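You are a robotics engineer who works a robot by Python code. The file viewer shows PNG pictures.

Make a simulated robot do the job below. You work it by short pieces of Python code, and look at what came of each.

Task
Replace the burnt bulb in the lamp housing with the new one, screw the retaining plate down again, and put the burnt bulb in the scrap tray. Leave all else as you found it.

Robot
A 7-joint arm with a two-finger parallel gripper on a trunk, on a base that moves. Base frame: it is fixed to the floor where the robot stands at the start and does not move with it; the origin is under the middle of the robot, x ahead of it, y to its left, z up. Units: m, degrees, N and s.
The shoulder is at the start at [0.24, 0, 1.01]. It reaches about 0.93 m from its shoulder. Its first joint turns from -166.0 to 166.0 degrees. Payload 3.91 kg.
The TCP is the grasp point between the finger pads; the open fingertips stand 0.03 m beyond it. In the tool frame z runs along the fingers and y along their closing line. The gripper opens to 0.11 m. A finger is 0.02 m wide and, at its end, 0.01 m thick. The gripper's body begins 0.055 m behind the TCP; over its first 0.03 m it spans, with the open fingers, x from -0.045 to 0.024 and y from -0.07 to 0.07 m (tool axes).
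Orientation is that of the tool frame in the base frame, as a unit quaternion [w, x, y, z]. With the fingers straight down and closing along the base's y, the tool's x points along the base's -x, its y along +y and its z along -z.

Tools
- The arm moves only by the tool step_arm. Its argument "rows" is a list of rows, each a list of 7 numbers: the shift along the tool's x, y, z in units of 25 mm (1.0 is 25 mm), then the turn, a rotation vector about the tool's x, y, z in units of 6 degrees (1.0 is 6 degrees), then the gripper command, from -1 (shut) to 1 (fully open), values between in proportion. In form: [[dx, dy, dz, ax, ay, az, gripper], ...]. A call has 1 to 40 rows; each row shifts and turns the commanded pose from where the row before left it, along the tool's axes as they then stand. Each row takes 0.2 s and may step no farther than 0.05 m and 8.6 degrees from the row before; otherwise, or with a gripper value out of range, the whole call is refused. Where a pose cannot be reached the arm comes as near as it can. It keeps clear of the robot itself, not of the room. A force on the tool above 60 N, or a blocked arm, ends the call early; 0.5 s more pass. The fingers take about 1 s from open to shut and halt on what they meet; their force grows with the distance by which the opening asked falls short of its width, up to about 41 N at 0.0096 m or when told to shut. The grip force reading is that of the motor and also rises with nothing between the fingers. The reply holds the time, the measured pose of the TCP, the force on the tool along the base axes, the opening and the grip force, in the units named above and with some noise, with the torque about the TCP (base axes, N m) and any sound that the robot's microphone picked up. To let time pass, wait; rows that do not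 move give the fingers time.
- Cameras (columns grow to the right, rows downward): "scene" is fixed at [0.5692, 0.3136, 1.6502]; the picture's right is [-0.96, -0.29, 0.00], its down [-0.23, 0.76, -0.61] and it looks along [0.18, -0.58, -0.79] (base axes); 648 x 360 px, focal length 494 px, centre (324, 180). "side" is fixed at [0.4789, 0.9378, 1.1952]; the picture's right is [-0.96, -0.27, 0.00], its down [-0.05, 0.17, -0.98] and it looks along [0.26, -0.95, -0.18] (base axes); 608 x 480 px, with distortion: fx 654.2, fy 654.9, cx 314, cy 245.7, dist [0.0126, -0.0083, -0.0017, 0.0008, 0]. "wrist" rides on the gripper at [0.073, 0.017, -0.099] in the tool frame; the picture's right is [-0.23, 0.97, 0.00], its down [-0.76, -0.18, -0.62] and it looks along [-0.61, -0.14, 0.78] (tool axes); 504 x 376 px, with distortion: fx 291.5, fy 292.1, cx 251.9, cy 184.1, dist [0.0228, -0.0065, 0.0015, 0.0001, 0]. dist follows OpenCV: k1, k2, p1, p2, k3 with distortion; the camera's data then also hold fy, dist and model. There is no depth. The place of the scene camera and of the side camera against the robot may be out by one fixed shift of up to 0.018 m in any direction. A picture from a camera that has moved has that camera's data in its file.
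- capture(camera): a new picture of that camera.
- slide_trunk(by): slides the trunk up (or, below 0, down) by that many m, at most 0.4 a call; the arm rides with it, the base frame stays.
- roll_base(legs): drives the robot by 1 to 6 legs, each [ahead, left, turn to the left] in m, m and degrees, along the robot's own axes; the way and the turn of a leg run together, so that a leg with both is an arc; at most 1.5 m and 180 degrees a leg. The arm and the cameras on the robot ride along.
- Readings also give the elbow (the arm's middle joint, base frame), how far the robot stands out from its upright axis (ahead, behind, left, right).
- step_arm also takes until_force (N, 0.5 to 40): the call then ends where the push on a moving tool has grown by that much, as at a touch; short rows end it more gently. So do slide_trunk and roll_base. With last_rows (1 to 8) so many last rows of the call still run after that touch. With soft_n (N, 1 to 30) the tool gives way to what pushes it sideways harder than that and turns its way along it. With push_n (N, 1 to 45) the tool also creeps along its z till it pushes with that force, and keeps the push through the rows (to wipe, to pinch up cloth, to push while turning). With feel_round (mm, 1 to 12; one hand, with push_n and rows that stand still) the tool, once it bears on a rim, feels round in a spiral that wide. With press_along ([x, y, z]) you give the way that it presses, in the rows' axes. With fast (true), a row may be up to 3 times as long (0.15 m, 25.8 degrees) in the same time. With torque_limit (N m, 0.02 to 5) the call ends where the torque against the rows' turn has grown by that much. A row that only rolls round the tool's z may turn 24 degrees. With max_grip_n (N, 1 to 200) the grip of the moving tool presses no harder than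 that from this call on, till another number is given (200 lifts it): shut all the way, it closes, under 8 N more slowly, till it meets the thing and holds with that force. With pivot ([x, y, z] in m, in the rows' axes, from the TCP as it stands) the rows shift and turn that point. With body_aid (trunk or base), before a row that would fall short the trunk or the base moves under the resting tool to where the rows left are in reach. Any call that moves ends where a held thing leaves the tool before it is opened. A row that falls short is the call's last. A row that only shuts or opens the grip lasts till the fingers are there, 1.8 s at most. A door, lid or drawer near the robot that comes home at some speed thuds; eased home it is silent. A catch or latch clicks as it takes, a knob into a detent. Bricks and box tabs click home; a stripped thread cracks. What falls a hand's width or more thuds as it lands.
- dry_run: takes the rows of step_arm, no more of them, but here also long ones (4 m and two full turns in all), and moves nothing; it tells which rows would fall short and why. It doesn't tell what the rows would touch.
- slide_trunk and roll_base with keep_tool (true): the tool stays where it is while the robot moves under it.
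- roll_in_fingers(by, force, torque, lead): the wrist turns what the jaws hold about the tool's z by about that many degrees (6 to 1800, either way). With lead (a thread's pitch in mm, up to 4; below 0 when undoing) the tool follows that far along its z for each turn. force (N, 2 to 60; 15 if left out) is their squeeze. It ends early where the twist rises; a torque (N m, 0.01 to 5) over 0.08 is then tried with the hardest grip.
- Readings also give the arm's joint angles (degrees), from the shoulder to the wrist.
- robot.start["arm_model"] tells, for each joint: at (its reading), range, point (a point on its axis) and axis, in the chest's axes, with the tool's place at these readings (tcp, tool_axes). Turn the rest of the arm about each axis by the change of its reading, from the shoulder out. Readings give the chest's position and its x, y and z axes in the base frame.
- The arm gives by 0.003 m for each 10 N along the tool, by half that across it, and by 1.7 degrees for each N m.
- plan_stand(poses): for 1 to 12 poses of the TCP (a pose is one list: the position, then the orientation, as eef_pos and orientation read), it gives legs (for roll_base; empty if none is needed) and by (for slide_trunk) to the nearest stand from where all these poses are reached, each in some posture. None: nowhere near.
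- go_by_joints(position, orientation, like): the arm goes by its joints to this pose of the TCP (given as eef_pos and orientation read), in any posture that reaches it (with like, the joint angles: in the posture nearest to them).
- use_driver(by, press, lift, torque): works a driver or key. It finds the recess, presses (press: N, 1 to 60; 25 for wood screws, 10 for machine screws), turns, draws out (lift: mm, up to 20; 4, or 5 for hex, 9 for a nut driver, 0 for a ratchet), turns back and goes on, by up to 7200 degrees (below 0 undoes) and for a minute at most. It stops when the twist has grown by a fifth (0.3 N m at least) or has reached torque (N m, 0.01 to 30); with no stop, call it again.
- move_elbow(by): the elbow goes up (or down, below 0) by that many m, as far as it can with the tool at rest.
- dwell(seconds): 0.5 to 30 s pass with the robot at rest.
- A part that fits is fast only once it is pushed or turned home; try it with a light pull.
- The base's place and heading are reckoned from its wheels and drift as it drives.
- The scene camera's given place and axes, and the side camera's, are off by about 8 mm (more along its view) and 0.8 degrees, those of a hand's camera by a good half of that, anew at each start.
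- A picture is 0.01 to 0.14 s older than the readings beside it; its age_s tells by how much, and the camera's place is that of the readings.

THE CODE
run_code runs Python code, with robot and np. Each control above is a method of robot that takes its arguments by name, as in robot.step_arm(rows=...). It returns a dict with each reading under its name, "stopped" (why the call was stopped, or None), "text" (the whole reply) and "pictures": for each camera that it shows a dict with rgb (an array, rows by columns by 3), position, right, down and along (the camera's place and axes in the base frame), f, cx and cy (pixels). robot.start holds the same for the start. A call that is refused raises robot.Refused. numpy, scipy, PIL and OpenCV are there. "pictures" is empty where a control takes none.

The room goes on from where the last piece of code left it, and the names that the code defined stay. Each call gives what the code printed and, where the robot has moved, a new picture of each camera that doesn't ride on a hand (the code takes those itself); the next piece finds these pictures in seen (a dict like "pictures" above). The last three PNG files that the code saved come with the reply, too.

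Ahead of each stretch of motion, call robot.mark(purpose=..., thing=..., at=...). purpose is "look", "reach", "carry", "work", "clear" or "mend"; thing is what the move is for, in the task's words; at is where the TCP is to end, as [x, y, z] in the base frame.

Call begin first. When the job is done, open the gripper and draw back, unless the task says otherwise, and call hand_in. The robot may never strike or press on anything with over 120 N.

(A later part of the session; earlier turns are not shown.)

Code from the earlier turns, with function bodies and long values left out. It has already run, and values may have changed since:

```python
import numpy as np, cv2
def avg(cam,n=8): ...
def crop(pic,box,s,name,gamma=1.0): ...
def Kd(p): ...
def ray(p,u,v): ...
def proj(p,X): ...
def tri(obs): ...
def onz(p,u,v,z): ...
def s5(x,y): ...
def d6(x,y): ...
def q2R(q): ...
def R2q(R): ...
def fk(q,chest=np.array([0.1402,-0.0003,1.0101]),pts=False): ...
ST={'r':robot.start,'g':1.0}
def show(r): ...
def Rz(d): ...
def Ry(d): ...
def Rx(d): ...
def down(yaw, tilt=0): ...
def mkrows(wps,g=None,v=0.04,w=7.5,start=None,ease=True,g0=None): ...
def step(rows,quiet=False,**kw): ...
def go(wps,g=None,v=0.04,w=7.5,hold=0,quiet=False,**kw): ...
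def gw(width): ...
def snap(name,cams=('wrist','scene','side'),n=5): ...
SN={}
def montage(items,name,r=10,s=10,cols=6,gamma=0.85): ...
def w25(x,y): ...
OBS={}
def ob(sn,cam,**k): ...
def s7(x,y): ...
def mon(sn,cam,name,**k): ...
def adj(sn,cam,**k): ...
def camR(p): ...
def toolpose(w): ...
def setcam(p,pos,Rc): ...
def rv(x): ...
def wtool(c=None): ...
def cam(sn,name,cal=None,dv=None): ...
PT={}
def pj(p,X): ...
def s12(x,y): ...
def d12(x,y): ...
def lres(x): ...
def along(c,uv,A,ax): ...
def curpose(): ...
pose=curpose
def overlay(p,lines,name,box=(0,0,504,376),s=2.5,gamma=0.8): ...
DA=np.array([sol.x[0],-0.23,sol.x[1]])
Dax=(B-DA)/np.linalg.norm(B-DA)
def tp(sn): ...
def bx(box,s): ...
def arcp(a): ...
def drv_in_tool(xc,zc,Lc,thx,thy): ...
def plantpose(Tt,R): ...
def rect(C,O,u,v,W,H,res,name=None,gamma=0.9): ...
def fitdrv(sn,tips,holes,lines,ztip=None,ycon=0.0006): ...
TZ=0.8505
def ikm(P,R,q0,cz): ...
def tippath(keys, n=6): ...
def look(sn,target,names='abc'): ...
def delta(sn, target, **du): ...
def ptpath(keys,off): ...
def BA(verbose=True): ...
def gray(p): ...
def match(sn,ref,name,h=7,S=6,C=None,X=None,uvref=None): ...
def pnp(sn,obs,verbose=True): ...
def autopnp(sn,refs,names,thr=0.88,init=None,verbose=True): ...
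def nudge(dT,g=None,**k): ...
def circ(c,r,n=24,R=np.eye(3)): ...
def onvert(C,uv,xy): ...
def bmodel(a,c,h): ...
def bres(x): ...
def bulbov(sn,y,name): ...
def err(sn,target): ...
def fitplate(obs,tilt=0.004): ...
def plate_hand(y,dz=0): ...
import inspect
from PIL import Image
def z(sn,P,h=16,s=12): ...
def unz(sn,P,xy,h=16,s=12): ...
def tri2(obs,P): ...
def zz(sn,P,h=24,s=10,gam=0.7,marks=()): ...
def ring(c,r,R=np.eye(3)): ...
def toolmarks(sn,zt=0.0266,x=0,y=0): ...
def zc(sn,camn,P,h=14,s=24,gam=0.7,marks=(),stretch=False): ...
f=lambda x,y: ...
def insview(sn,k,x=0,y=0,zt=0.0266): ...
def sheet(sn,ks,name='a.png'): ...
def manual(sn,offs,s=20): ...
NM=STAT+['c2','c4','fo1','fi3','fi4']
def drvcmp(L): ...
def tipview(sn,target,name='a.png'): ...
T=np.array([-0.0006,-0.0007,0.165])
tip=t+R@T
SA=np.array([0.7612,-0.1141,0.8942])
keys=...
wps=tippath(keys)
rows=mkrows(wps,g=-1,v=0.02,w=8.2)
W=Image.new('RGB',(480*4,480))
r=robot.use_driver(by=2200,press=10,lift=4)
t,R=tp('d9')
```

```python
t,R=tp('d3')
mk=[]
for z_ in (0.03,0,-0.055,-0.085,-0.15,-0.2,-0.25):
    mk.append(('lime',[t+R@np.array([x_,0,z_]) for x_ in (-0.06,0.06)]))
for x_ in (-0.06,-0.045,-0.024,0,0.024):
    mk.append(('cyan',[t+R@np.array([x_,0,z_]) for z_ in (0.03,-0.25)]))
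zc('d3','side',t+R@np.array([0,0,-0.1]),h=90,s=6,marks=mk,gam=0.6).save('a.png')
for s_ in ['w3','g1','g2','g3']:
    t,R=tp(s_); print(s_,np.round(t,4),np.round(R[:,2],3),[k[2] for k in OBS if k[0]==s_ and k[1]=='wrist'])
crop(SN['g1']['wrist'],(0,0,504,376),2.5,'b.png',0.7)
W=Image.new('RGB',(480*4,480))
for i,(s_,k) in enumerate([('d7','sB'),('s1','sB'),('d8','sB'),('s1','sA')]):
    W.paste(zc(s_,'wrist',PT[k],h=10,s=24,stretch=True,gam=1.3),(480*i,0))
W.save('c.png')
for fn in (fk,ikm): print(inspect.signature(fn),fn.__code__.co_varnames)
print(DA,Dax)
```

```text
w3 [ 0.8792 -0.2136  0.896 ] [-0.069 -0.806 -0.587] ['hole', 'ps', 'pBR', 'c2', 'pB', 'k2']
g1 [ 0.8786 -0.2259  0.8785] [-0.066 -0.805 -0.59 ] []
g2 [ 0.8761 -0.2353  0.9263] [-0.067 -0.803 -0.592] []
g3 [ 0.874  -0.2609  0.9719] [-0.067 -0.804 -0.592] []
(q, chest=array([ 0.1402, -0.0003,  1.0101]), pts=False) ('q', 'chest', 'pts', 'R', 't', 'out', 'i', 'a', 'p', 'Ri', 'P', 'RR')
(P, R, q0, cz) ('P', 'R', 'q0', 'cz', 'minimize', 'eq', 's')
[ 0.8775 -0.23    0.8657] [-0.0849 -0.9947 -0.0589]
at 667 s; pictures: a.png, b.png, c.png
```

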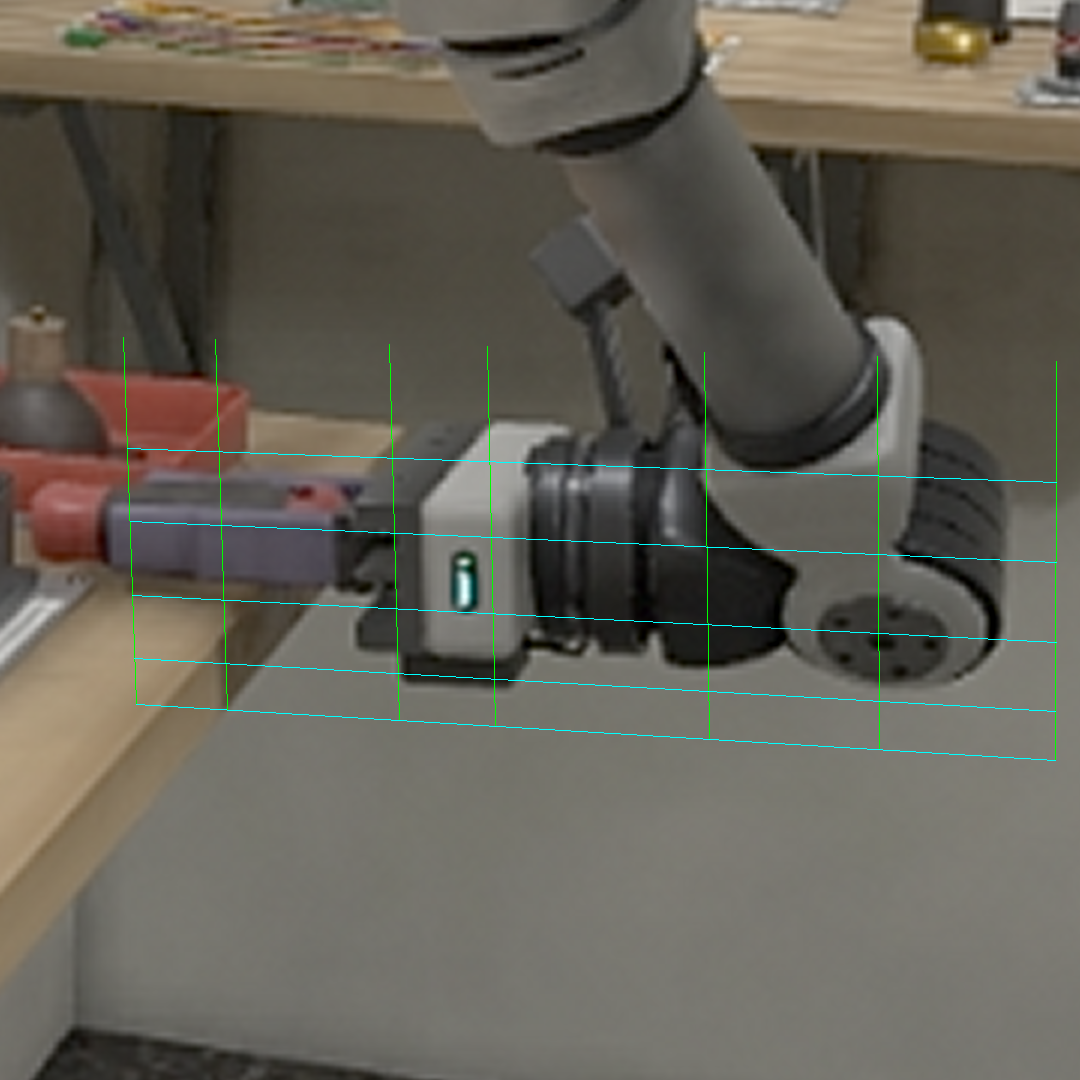

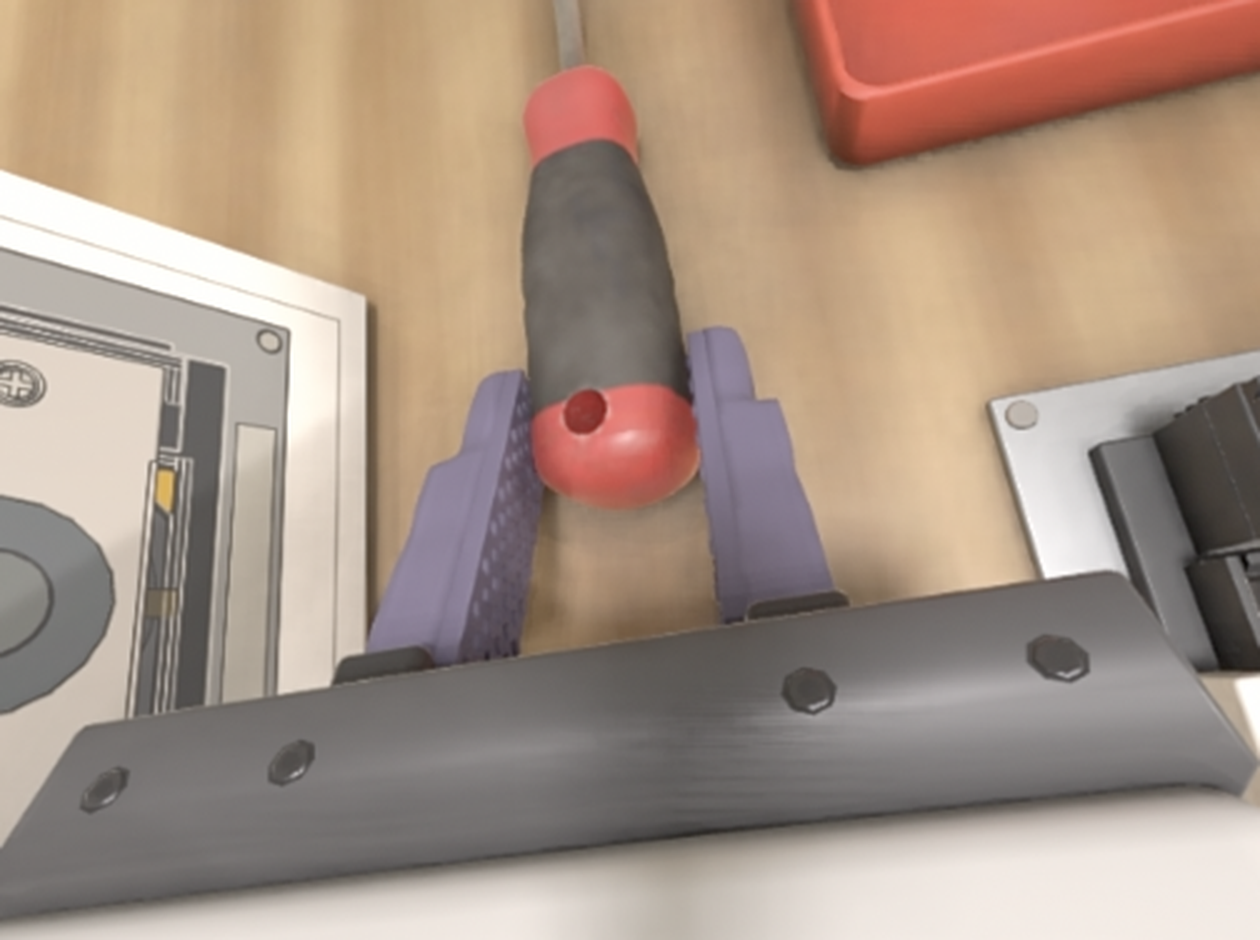

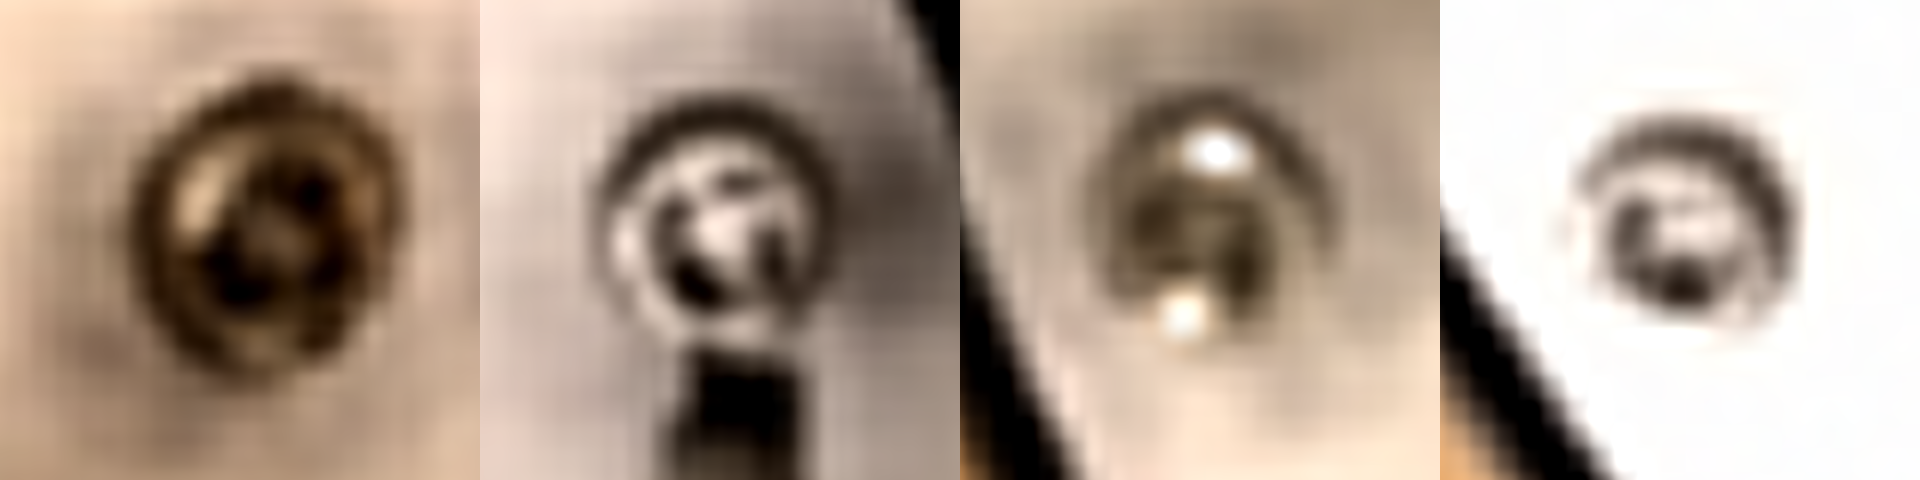

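```python
Rl=down(85.16,63)
hdir=np.array([Rl[0,2],Rl[1,2],0]); hdir/=np.linalg.norm(hdir)
PEND=np.array([0.866,-0.278,TZ+0.0245])
PST=PEND+0.017*hdir; PST[2]=TZ+0.002+0.165*np.sin(np.radians(27))
tipst=PST+Rl@T
t,R=pose(); tip=t+R@T
keys=[(tip+[0,0,0.02],R),(np.array([0.80,-0.15,0.927]),down(103,8)),(np.array([0.842,-0.28,0.905]),down(90,34)),(tipst+[0,0,0.02],down(85.16,61)),(tipst+[0,0,0.008],Rl)]
wps=tippath(keys)
rows=mkrows(wps,g=-1,v=0.028,w=6.5)
print(len(rows),robot.dry_run(rows=rows)['text'])
print(np.round([np.r_[w_[0],w_[0]+w_[1]@T] for w_ in wps],3))
# clearances
n_=np.cross(PT['pBL']-PT['pBR'],PT['pTR']-PT['pBR']); n_/=np.linalg.norm(n_); n_*=-np.sign(n_[0])
body=np.array([[x_,y_,z_] for x_ in(-0.045,0.024) for y_ in(-0.07,0.07) for z_ in(-0.055,-0.1)]+[[0.1,0.04,-0.1],[0.1,-0.01,-0.1]])
for P_,R_ in wps+[(PEND,Rl)]:
    B_=P_+body@R_.T; print(round(((B_-PT['pBR'])@n_).min(),3),round(B_[:,2].min()-TZ,3),end=' | ')
print(); print(np.round(PEND+body@Rl.T,3))
```

```text
14 every row is in reach
[[ 0.761 -0.113  1.072  0.762 -0.114  0.907]
 [ 0.794 -0.128  1.09   0.8   -0.15   0.927]
 [ 0.816 -0.157  1.07   0.821 -0.215  0.916]
 [ 0.841 -0.188  1.042  0.842 -0.28   0.905]
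 [ 0.852 -0.239  1.     0.847 -0.361  0.888]
 [ 0.864 -0.298  0.952  0.853 -0.441  0.872]
 [ 0.865 -0.295  0.935  0.853 -0.441  0.86 ]]
0.241 0.276 | 0.222 0.288 | 0.193 0.254 | 0.141 0.212 | 0.094 0.154 | 0.043 0.089 | 0.034 0.07 | 0.004 0.009 | 
[[ 0.942 -0.215  0.86 ]
 [ 0.945 -0.175  0.88 ]
 [ 0.802 -0.203  0.86 ]
 [ 0.805 -0.163  0.88 ]
 [ 0.939 -0.246  0.921]
 [ 0.942 -0.206  0.942]
 [ 0.799 -0.234  0.921]
 [ 0.803 -0.194  0.942]
 [ 0.83  -0.231  1.009]
 [ 0.88  -0.235  1.009]]
at 667 s; pictures: scene, side
```

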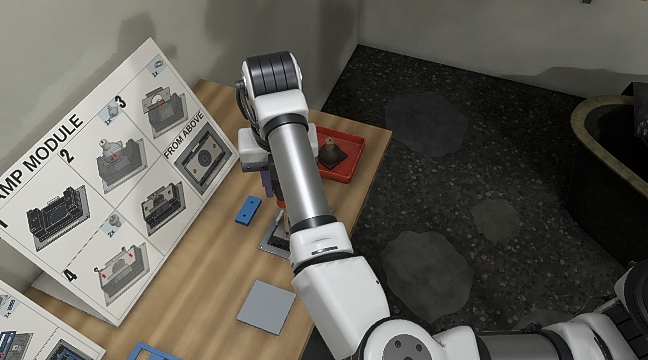

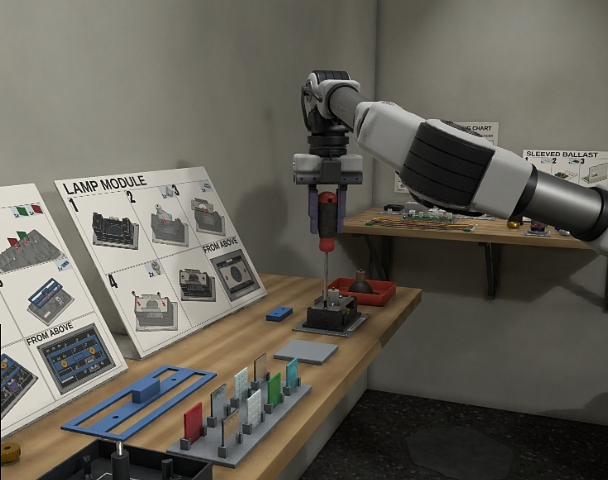

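```python
keys=[(tip+[0,0,0.024],R),(np.array([0.80,-0.15,0.930]),down(103,8)),(np.array([0.842,-0.28,0.908]),down(90,34)),(tipst+[0,0,0.024],down(85.16,61)),(tipst+[0,0,0.008],Rl)]
wps=tippath(keys)
rows=mkrows(wps,g=-1,v=0.02,w=5.5)
robot.mark(purpose="carry",thing="screwdriver",at=list(np.round(PEND,4)))
step(rows)
snap('h1',n=8)
t,R=tp('h1'); print(t,t+R@T,R[:,2])
crop(SN['h1']['wrist'],(0,0,504,376),2.5,'a.png',0.7)
zc('h1','side',t,h=70,s=8,gam=0.6,marks=[('red',t+R@T)]).save('b.png')
zc('h1','scene',np.array([0.8,-0.25,0.86]),h=80,s=7,gam=0.7,marks=[('red',t+R@T),('lime',[DA,DA+0.2*Dax])]).save('c.png')
```

```text
{'stopped': None, 'time_s': 671.6, 'eef_pos': [0.8639, -0.2955, 0.9356], 'orientation': [-0.385, -0.577, 0.628, -0.353], 'ft_force': [-0.1, 1.0, -0.9], 'wrist_torque': [0.03, -0.03, 0.0], 'width': 0.0326, 'gripper_force': 40.9, 'joint angles': [-17.4, 71.5, 61.7, 63.3, 66.9, 70.0, 60.3], 'elbow': [0.5801, 0.0749, 0.9499]}
["joints allow a turn about the tool's z of: [110.0, -280.0]"]
[ 0.8633 -0.2965  0.9357] [ 0.8515 -0.4427  0.86  ] [-0.0756 -0.887  -0.4556]
at 672 s; pictures: scene, side, a.png, b.png, c.png
```

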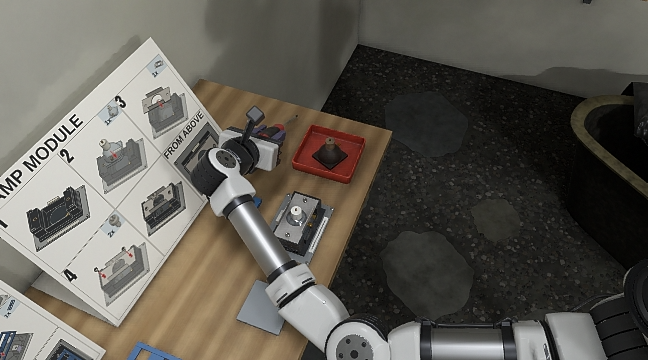

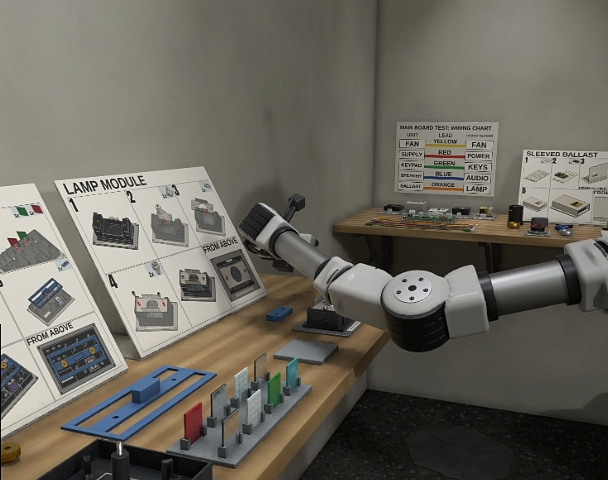

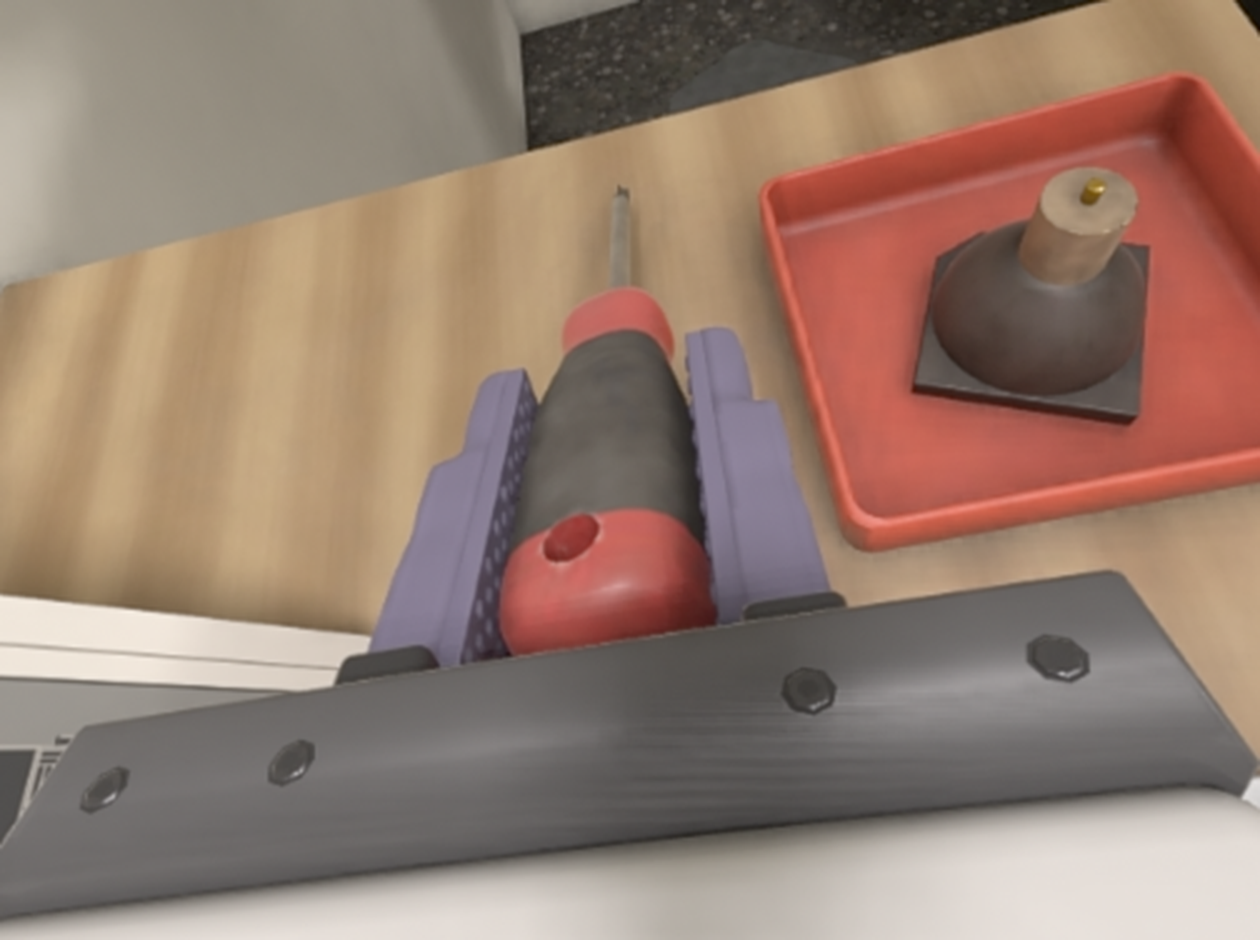

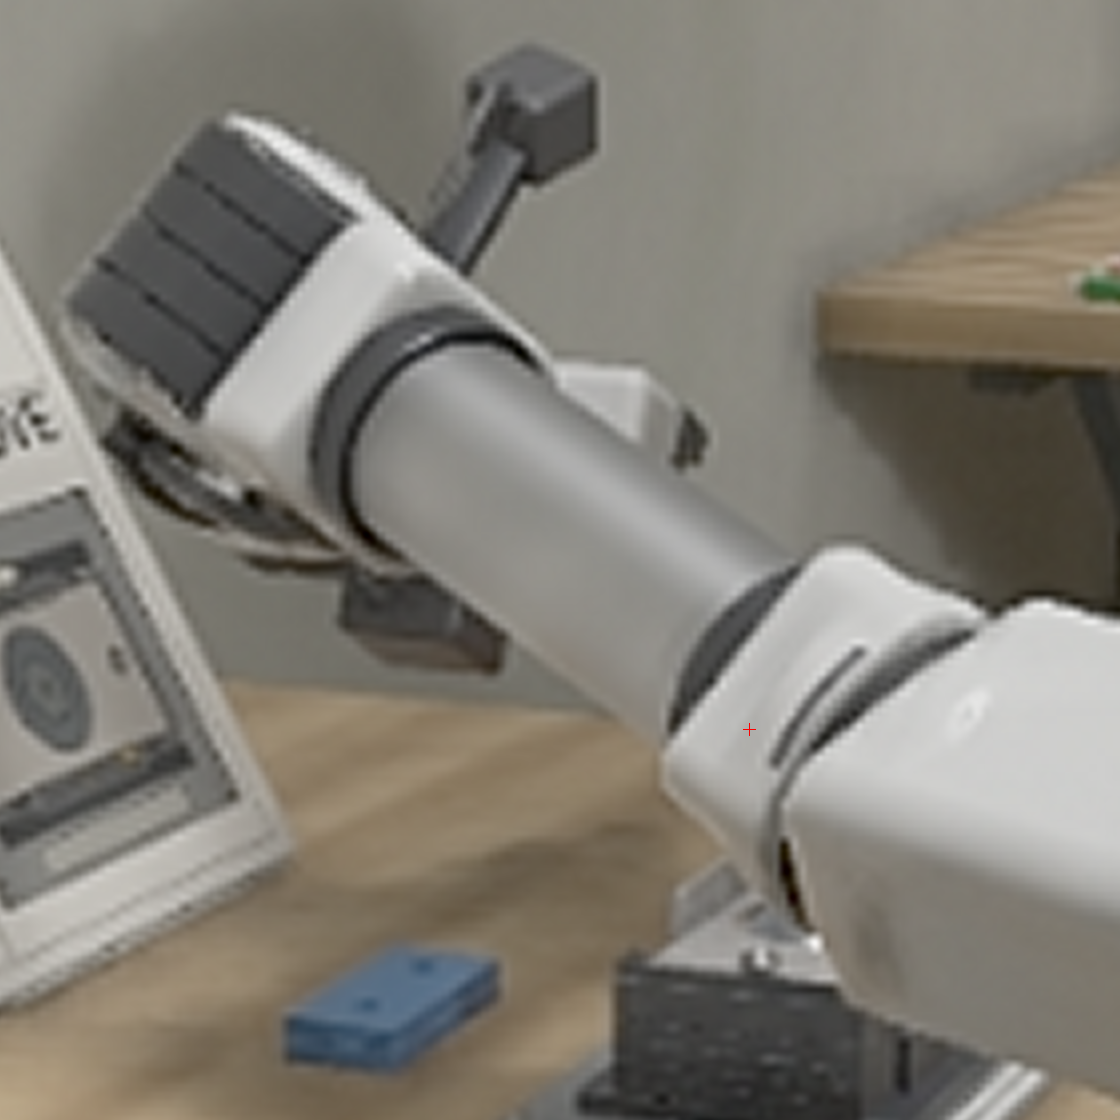

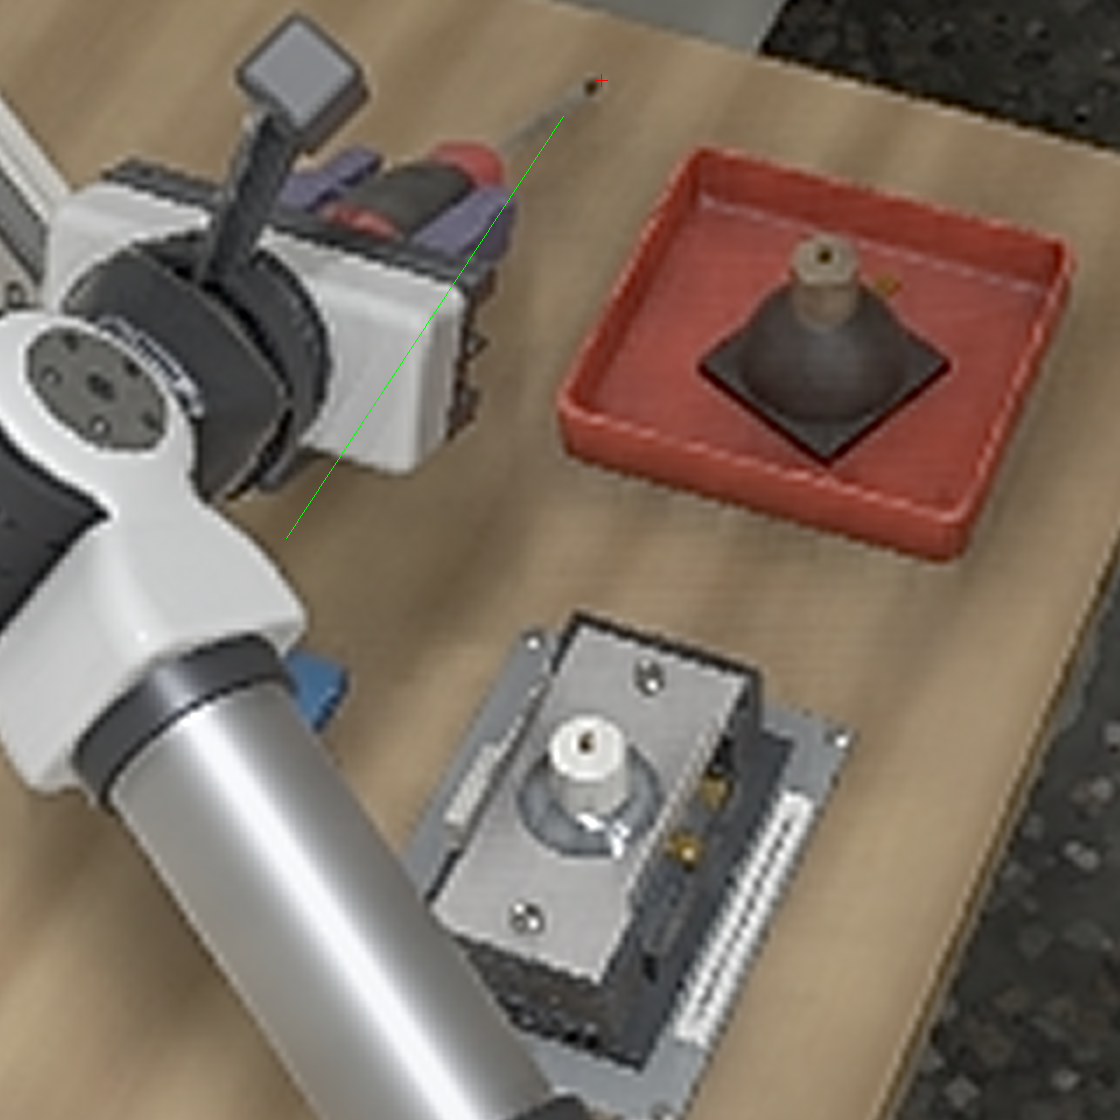

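```python
r=robot.move_elbow(by=0.17); ST['r']=r; print(r['text'])
snap('h2',n=8)
t,R=tp('h2'); print(t,t+R@T,R[:,2])
crop(SN['h2']['wrist'],(0,0,504,376),2.5,'a.png',0.7)
zc('h2','side',t,h=70,s=8,gam=0.6,marks=[('red',t+R@T),('lime',t),('cyan',t+R@np.array([-0.01,0,0.03]))]).save('b.png')
```

```text
time_s: 673.3
eef_pos: [0.8633, -0.2963, 0.935]
orientation: [-0.383, -0.577, 0.629, -0.353]
ft_force: [0.2, 0.8, -1.2]
wrist_torque: [0.06, 0.0, 0.01]
width: 0.0326
gripper_force: 41.2
joint angles: [-21.4, 87.0, 93.3, 63.0, 31.5, 55.4, 75.5]
elbow: [0.5869, 0.0987, 1.0565]
trunk travel left (down, up): [-0.565, 0.117]
robot x, y, heading: [0.002, -0.0002, 0.1]
stands out: [0.929, 0.34, 0.34, 0.34]
chest position: [0.1393, -0.0006, 1.0779]
chest axes: [[1.0, 0.0, 0.0001], [0.0, 1.0, 0.0], [-0.0001, 0.0, 1.0]]
[ 0.8646 -0.2963  0.9357] [ 0.8528 -0.4423  0.8599] [-0.0759 -0.8865 -0.4565]
at 673 s; pictures: scene, side, a.png, b.png
```

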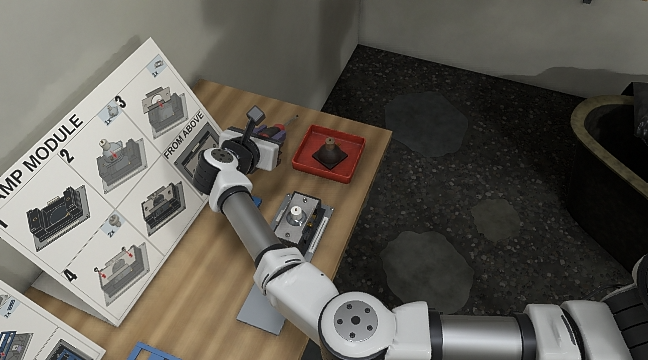

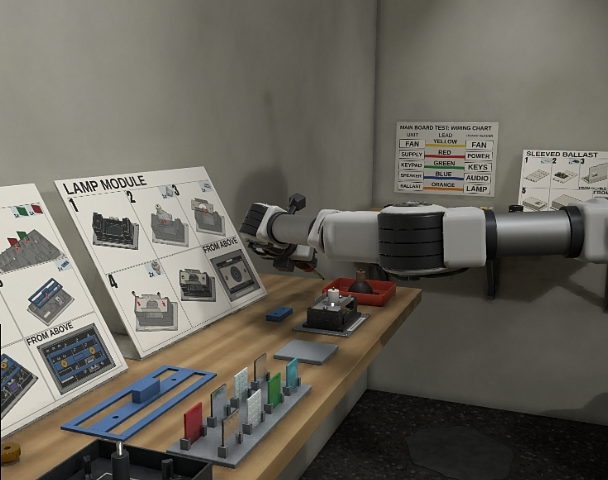

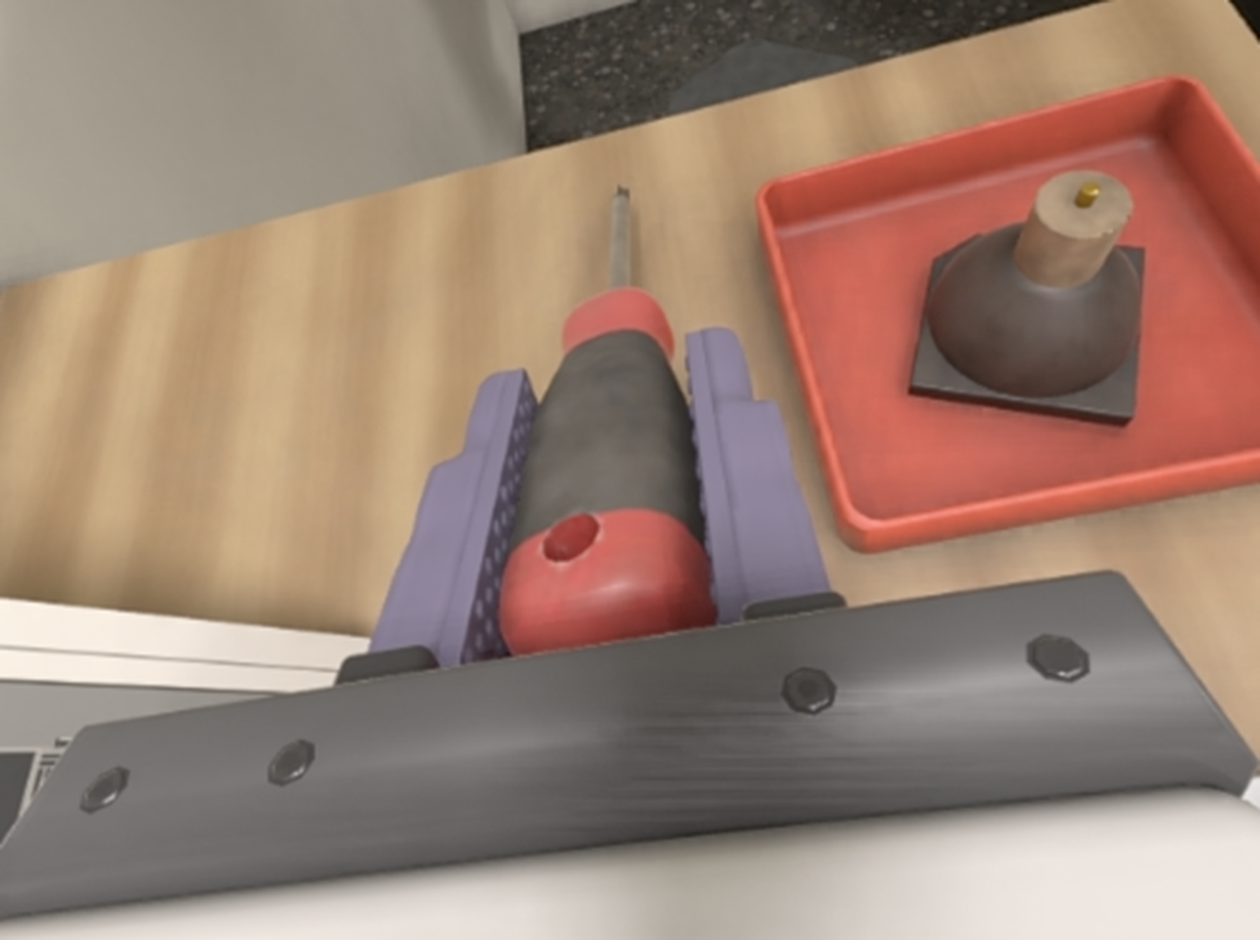

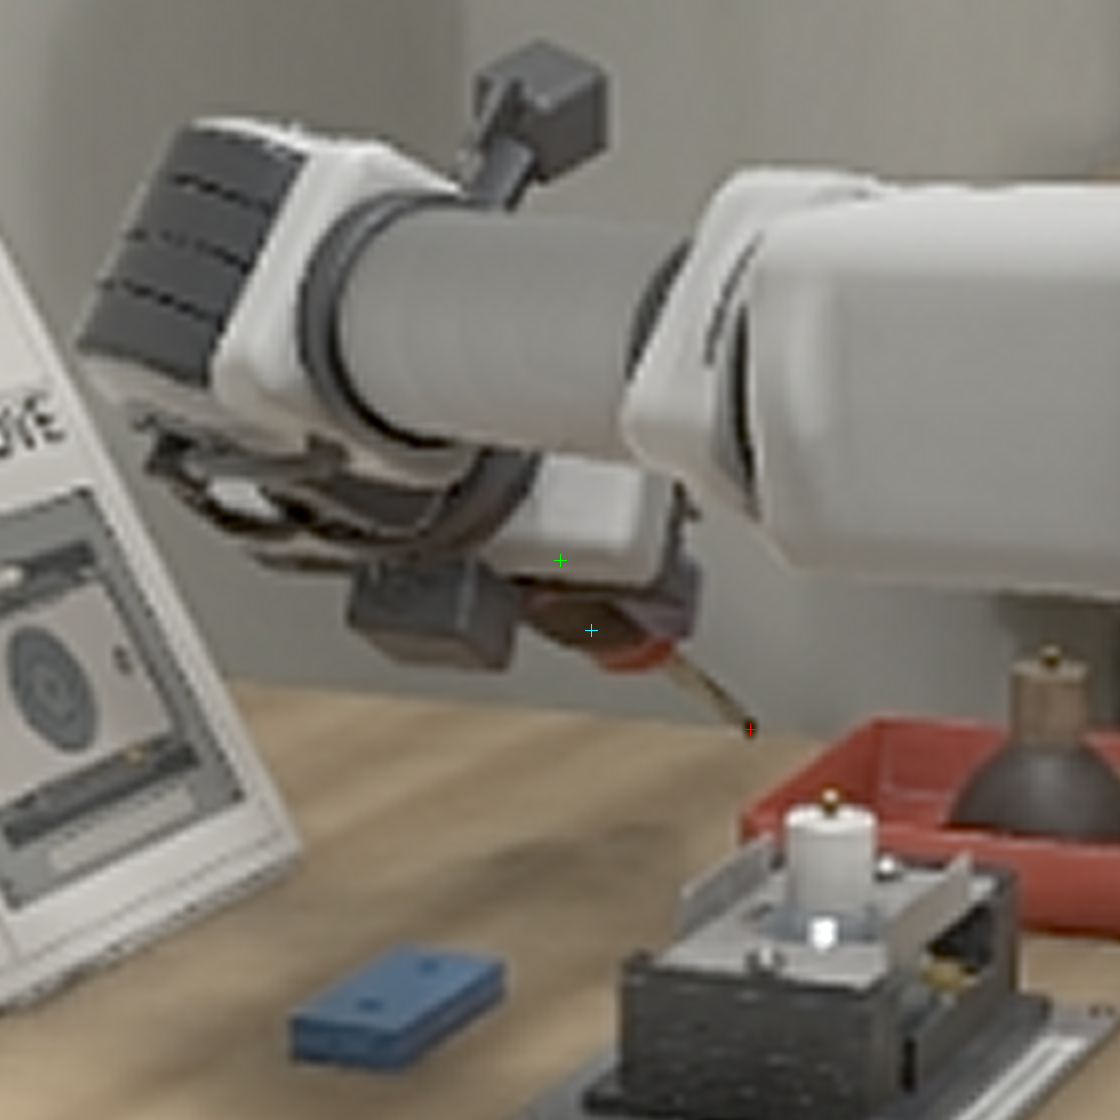

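```python
t,R=pose()
def arc(h):
    a_=np.arcsin(np.clip((h-0.002)/0.165,0,1)); P_=PST-hdir*0.165*(np.cos(a_)-np.cos(np.radians(27))); P_[2]=TZ+h; return P_
hs=np.linspace(0.0769,0.034,5)
wps=[(arc(h),Rl) for h in hs]
rows=mkrows(wps,g=-1,v=0.005)
print(len(rows),np.round(wps[-1][0],4),robot.dry_run(rows=rows)['text'])
step(rows,until_force=5,max_grip_n=5)
snap('h3',n=8)
t,R=tp('h3'); print(t,R[:,2])
crop(SN['h3']['wrist'],(0,0,504,376),2.5,'a.png',0.7)
zc('h3','side',t,h=60,s=9,gam=0.6,marks=[('lime',t),('cyan',t+R@np.array([-0.01,0,0.03]))]).save('b.png')
zc('h3','scene',np.array([0.85,-0.27,0.86]),h=70,s=8,gam=0.7,marks=[('lime',[DA,DA+0.2*Dax])]).save('c.png')
```

```text
12 [ 0.8658 -0.2801  0.8845] every row is in reach
{'stopped': None, 'time_s': 676.3, 'eef_pos': [0.866, -0.2791, 0.8831], 'orientation': [-0.386, -0.575, 0.627, -0.357], 'ft_force': [-0.7, -0.4, -0.5], 'wrist_torque': [-0.06, -0.01, -0.02], 'width': 0.0316, 'gripper_force': 3.3, 'joint angles': [-22.2, 81.6, 93.6, 60.8, 32.9, 56.0, 80.6], 'elbow': [0.5821, 0.1023, 1.0214]}
["joints allow a turn about the tool's z of: [100.0, -280.0]"]
[ 0.8665 -0.2794  0.8815] [-0.0748 -0.8908 -0.4482]
at 676 s; pictures: scene, side, a.png, b.png, c.png
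```

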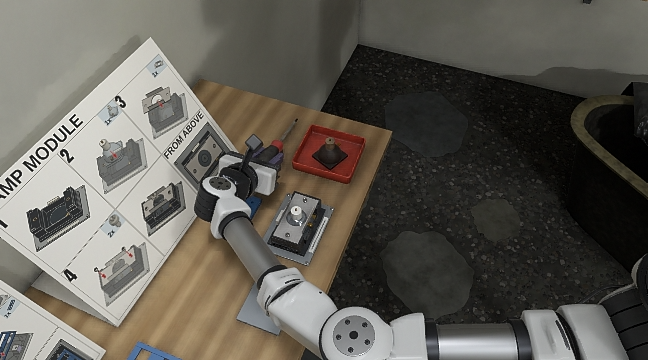

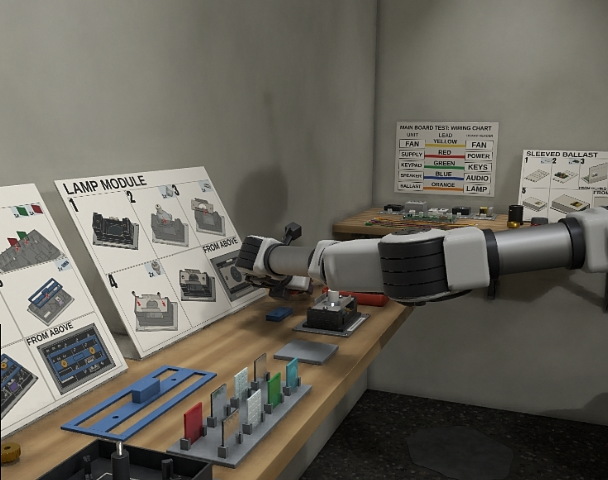

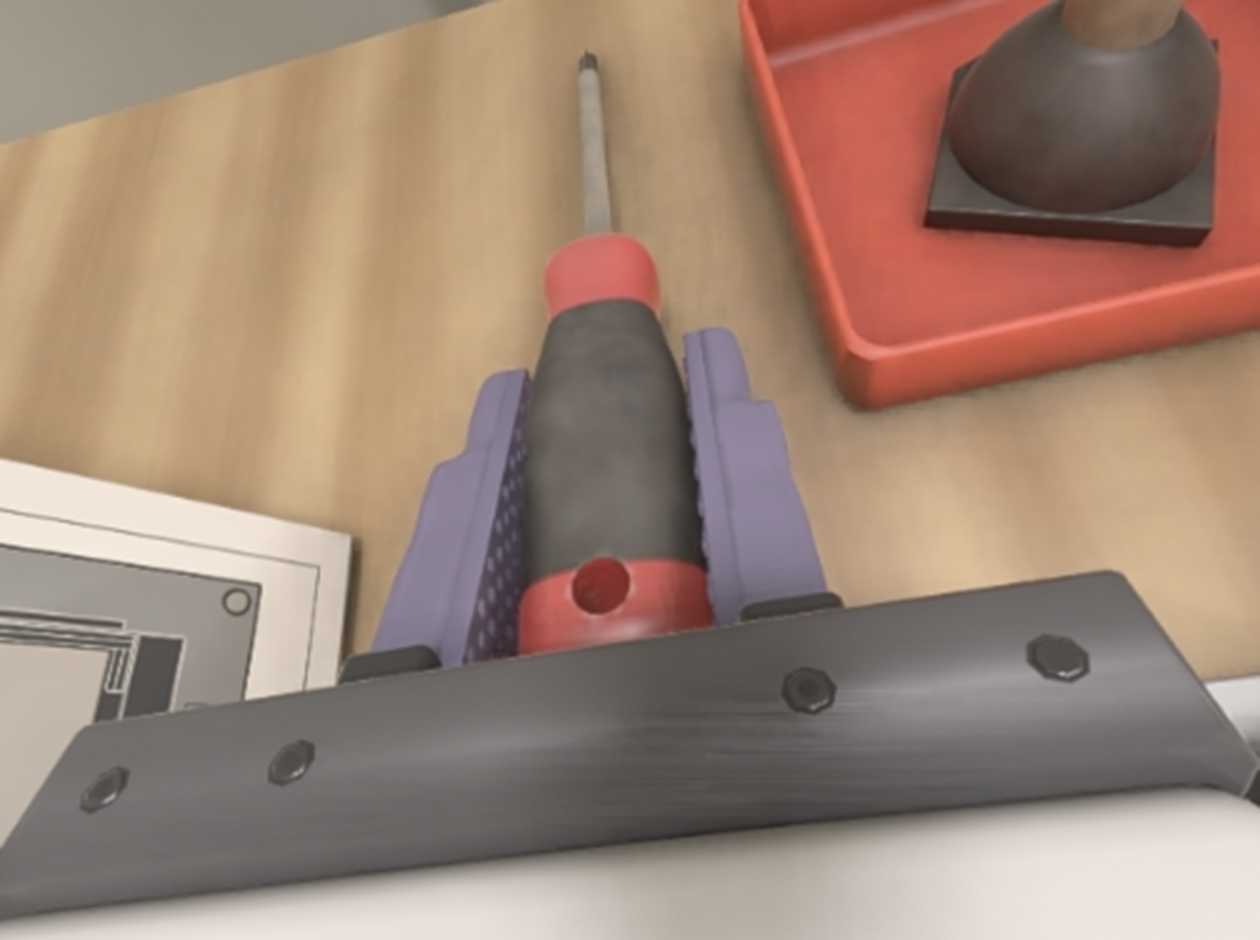

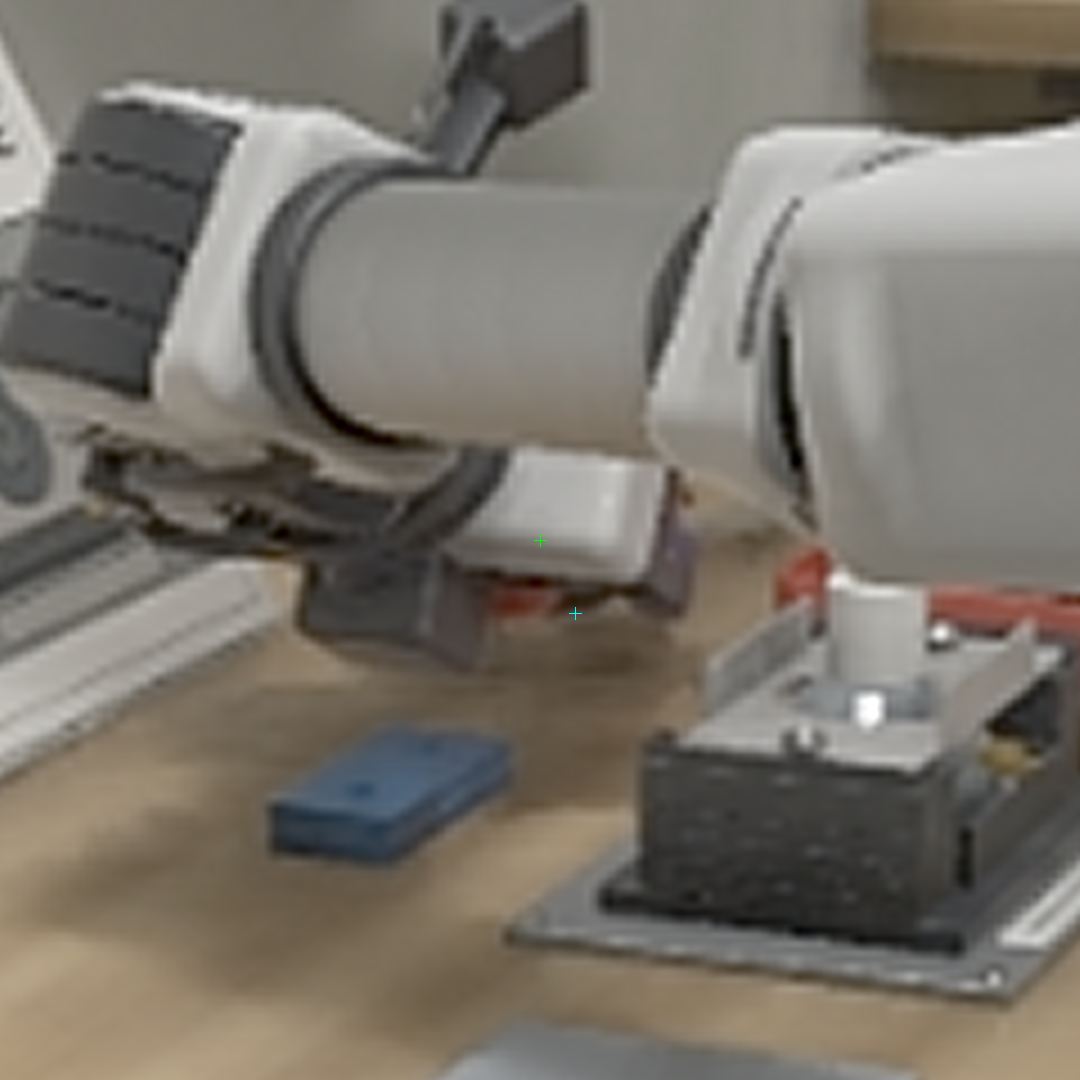

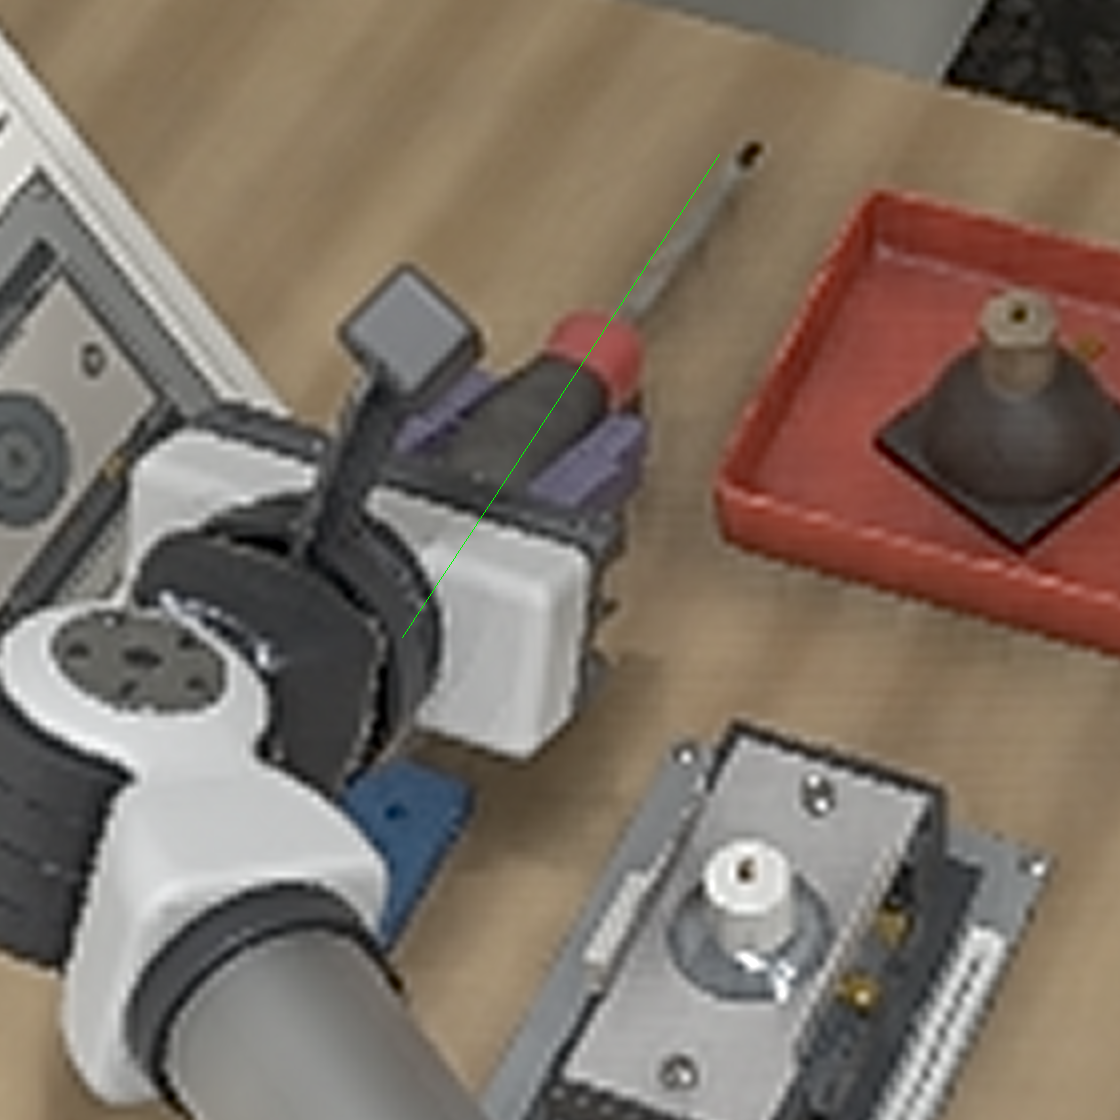

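```python
t,R=pose()
d=R.T@(np.array([0,0,-0.0080])-hdir*0.0012)/0.025
step([list(d/5)+[0,0,0,-1]]*5+[[0,0,0,0,0,0,-1]]*2,until_force=3,max_grip_n=1)
snap('h4',n=8)
t,R=tp('h4'); print(t,R[:,2])
crop(SN['h4']['wrist'],(0,0,504,376),2.5,'a.png',0.7)
zc('h4','side',t,h=45,s=12,gam=0.6,marks=[('lime',t),('cyan',t+R@np.array([-0.01,0,0.03]))]).save('b.png')
```

```text
{'stopped': None, 'time_s': 677.9, 'eef_pos': [0.8668, -0.2796, 0.8779], 'orientation': [-0.384, -0.577, 0.629, -0.354], 'ft_force': [0.2, 0.2, -0.6], 'wrist_torque': [-0.05, 0.01, 0.0], 'width': 0.0316, 'gripper_force': 3.9, 'joint angles': [-22.0, 81.3, 93.9, 60.4, 33.2, 56.1, 80.7], 'elbow': [0.5816, 0.0967, 1.0203]}
['mean force: [0.19, 0.21, -0.25]', "joints allow a turn about the tool's z of: [100.0, -280.0]"]
[ 0.865  -0.2805  0.8768] [-0.0765 -0.8885 -0.4525]
at 678 s; pictures: scene, side, a.png, b.png
```

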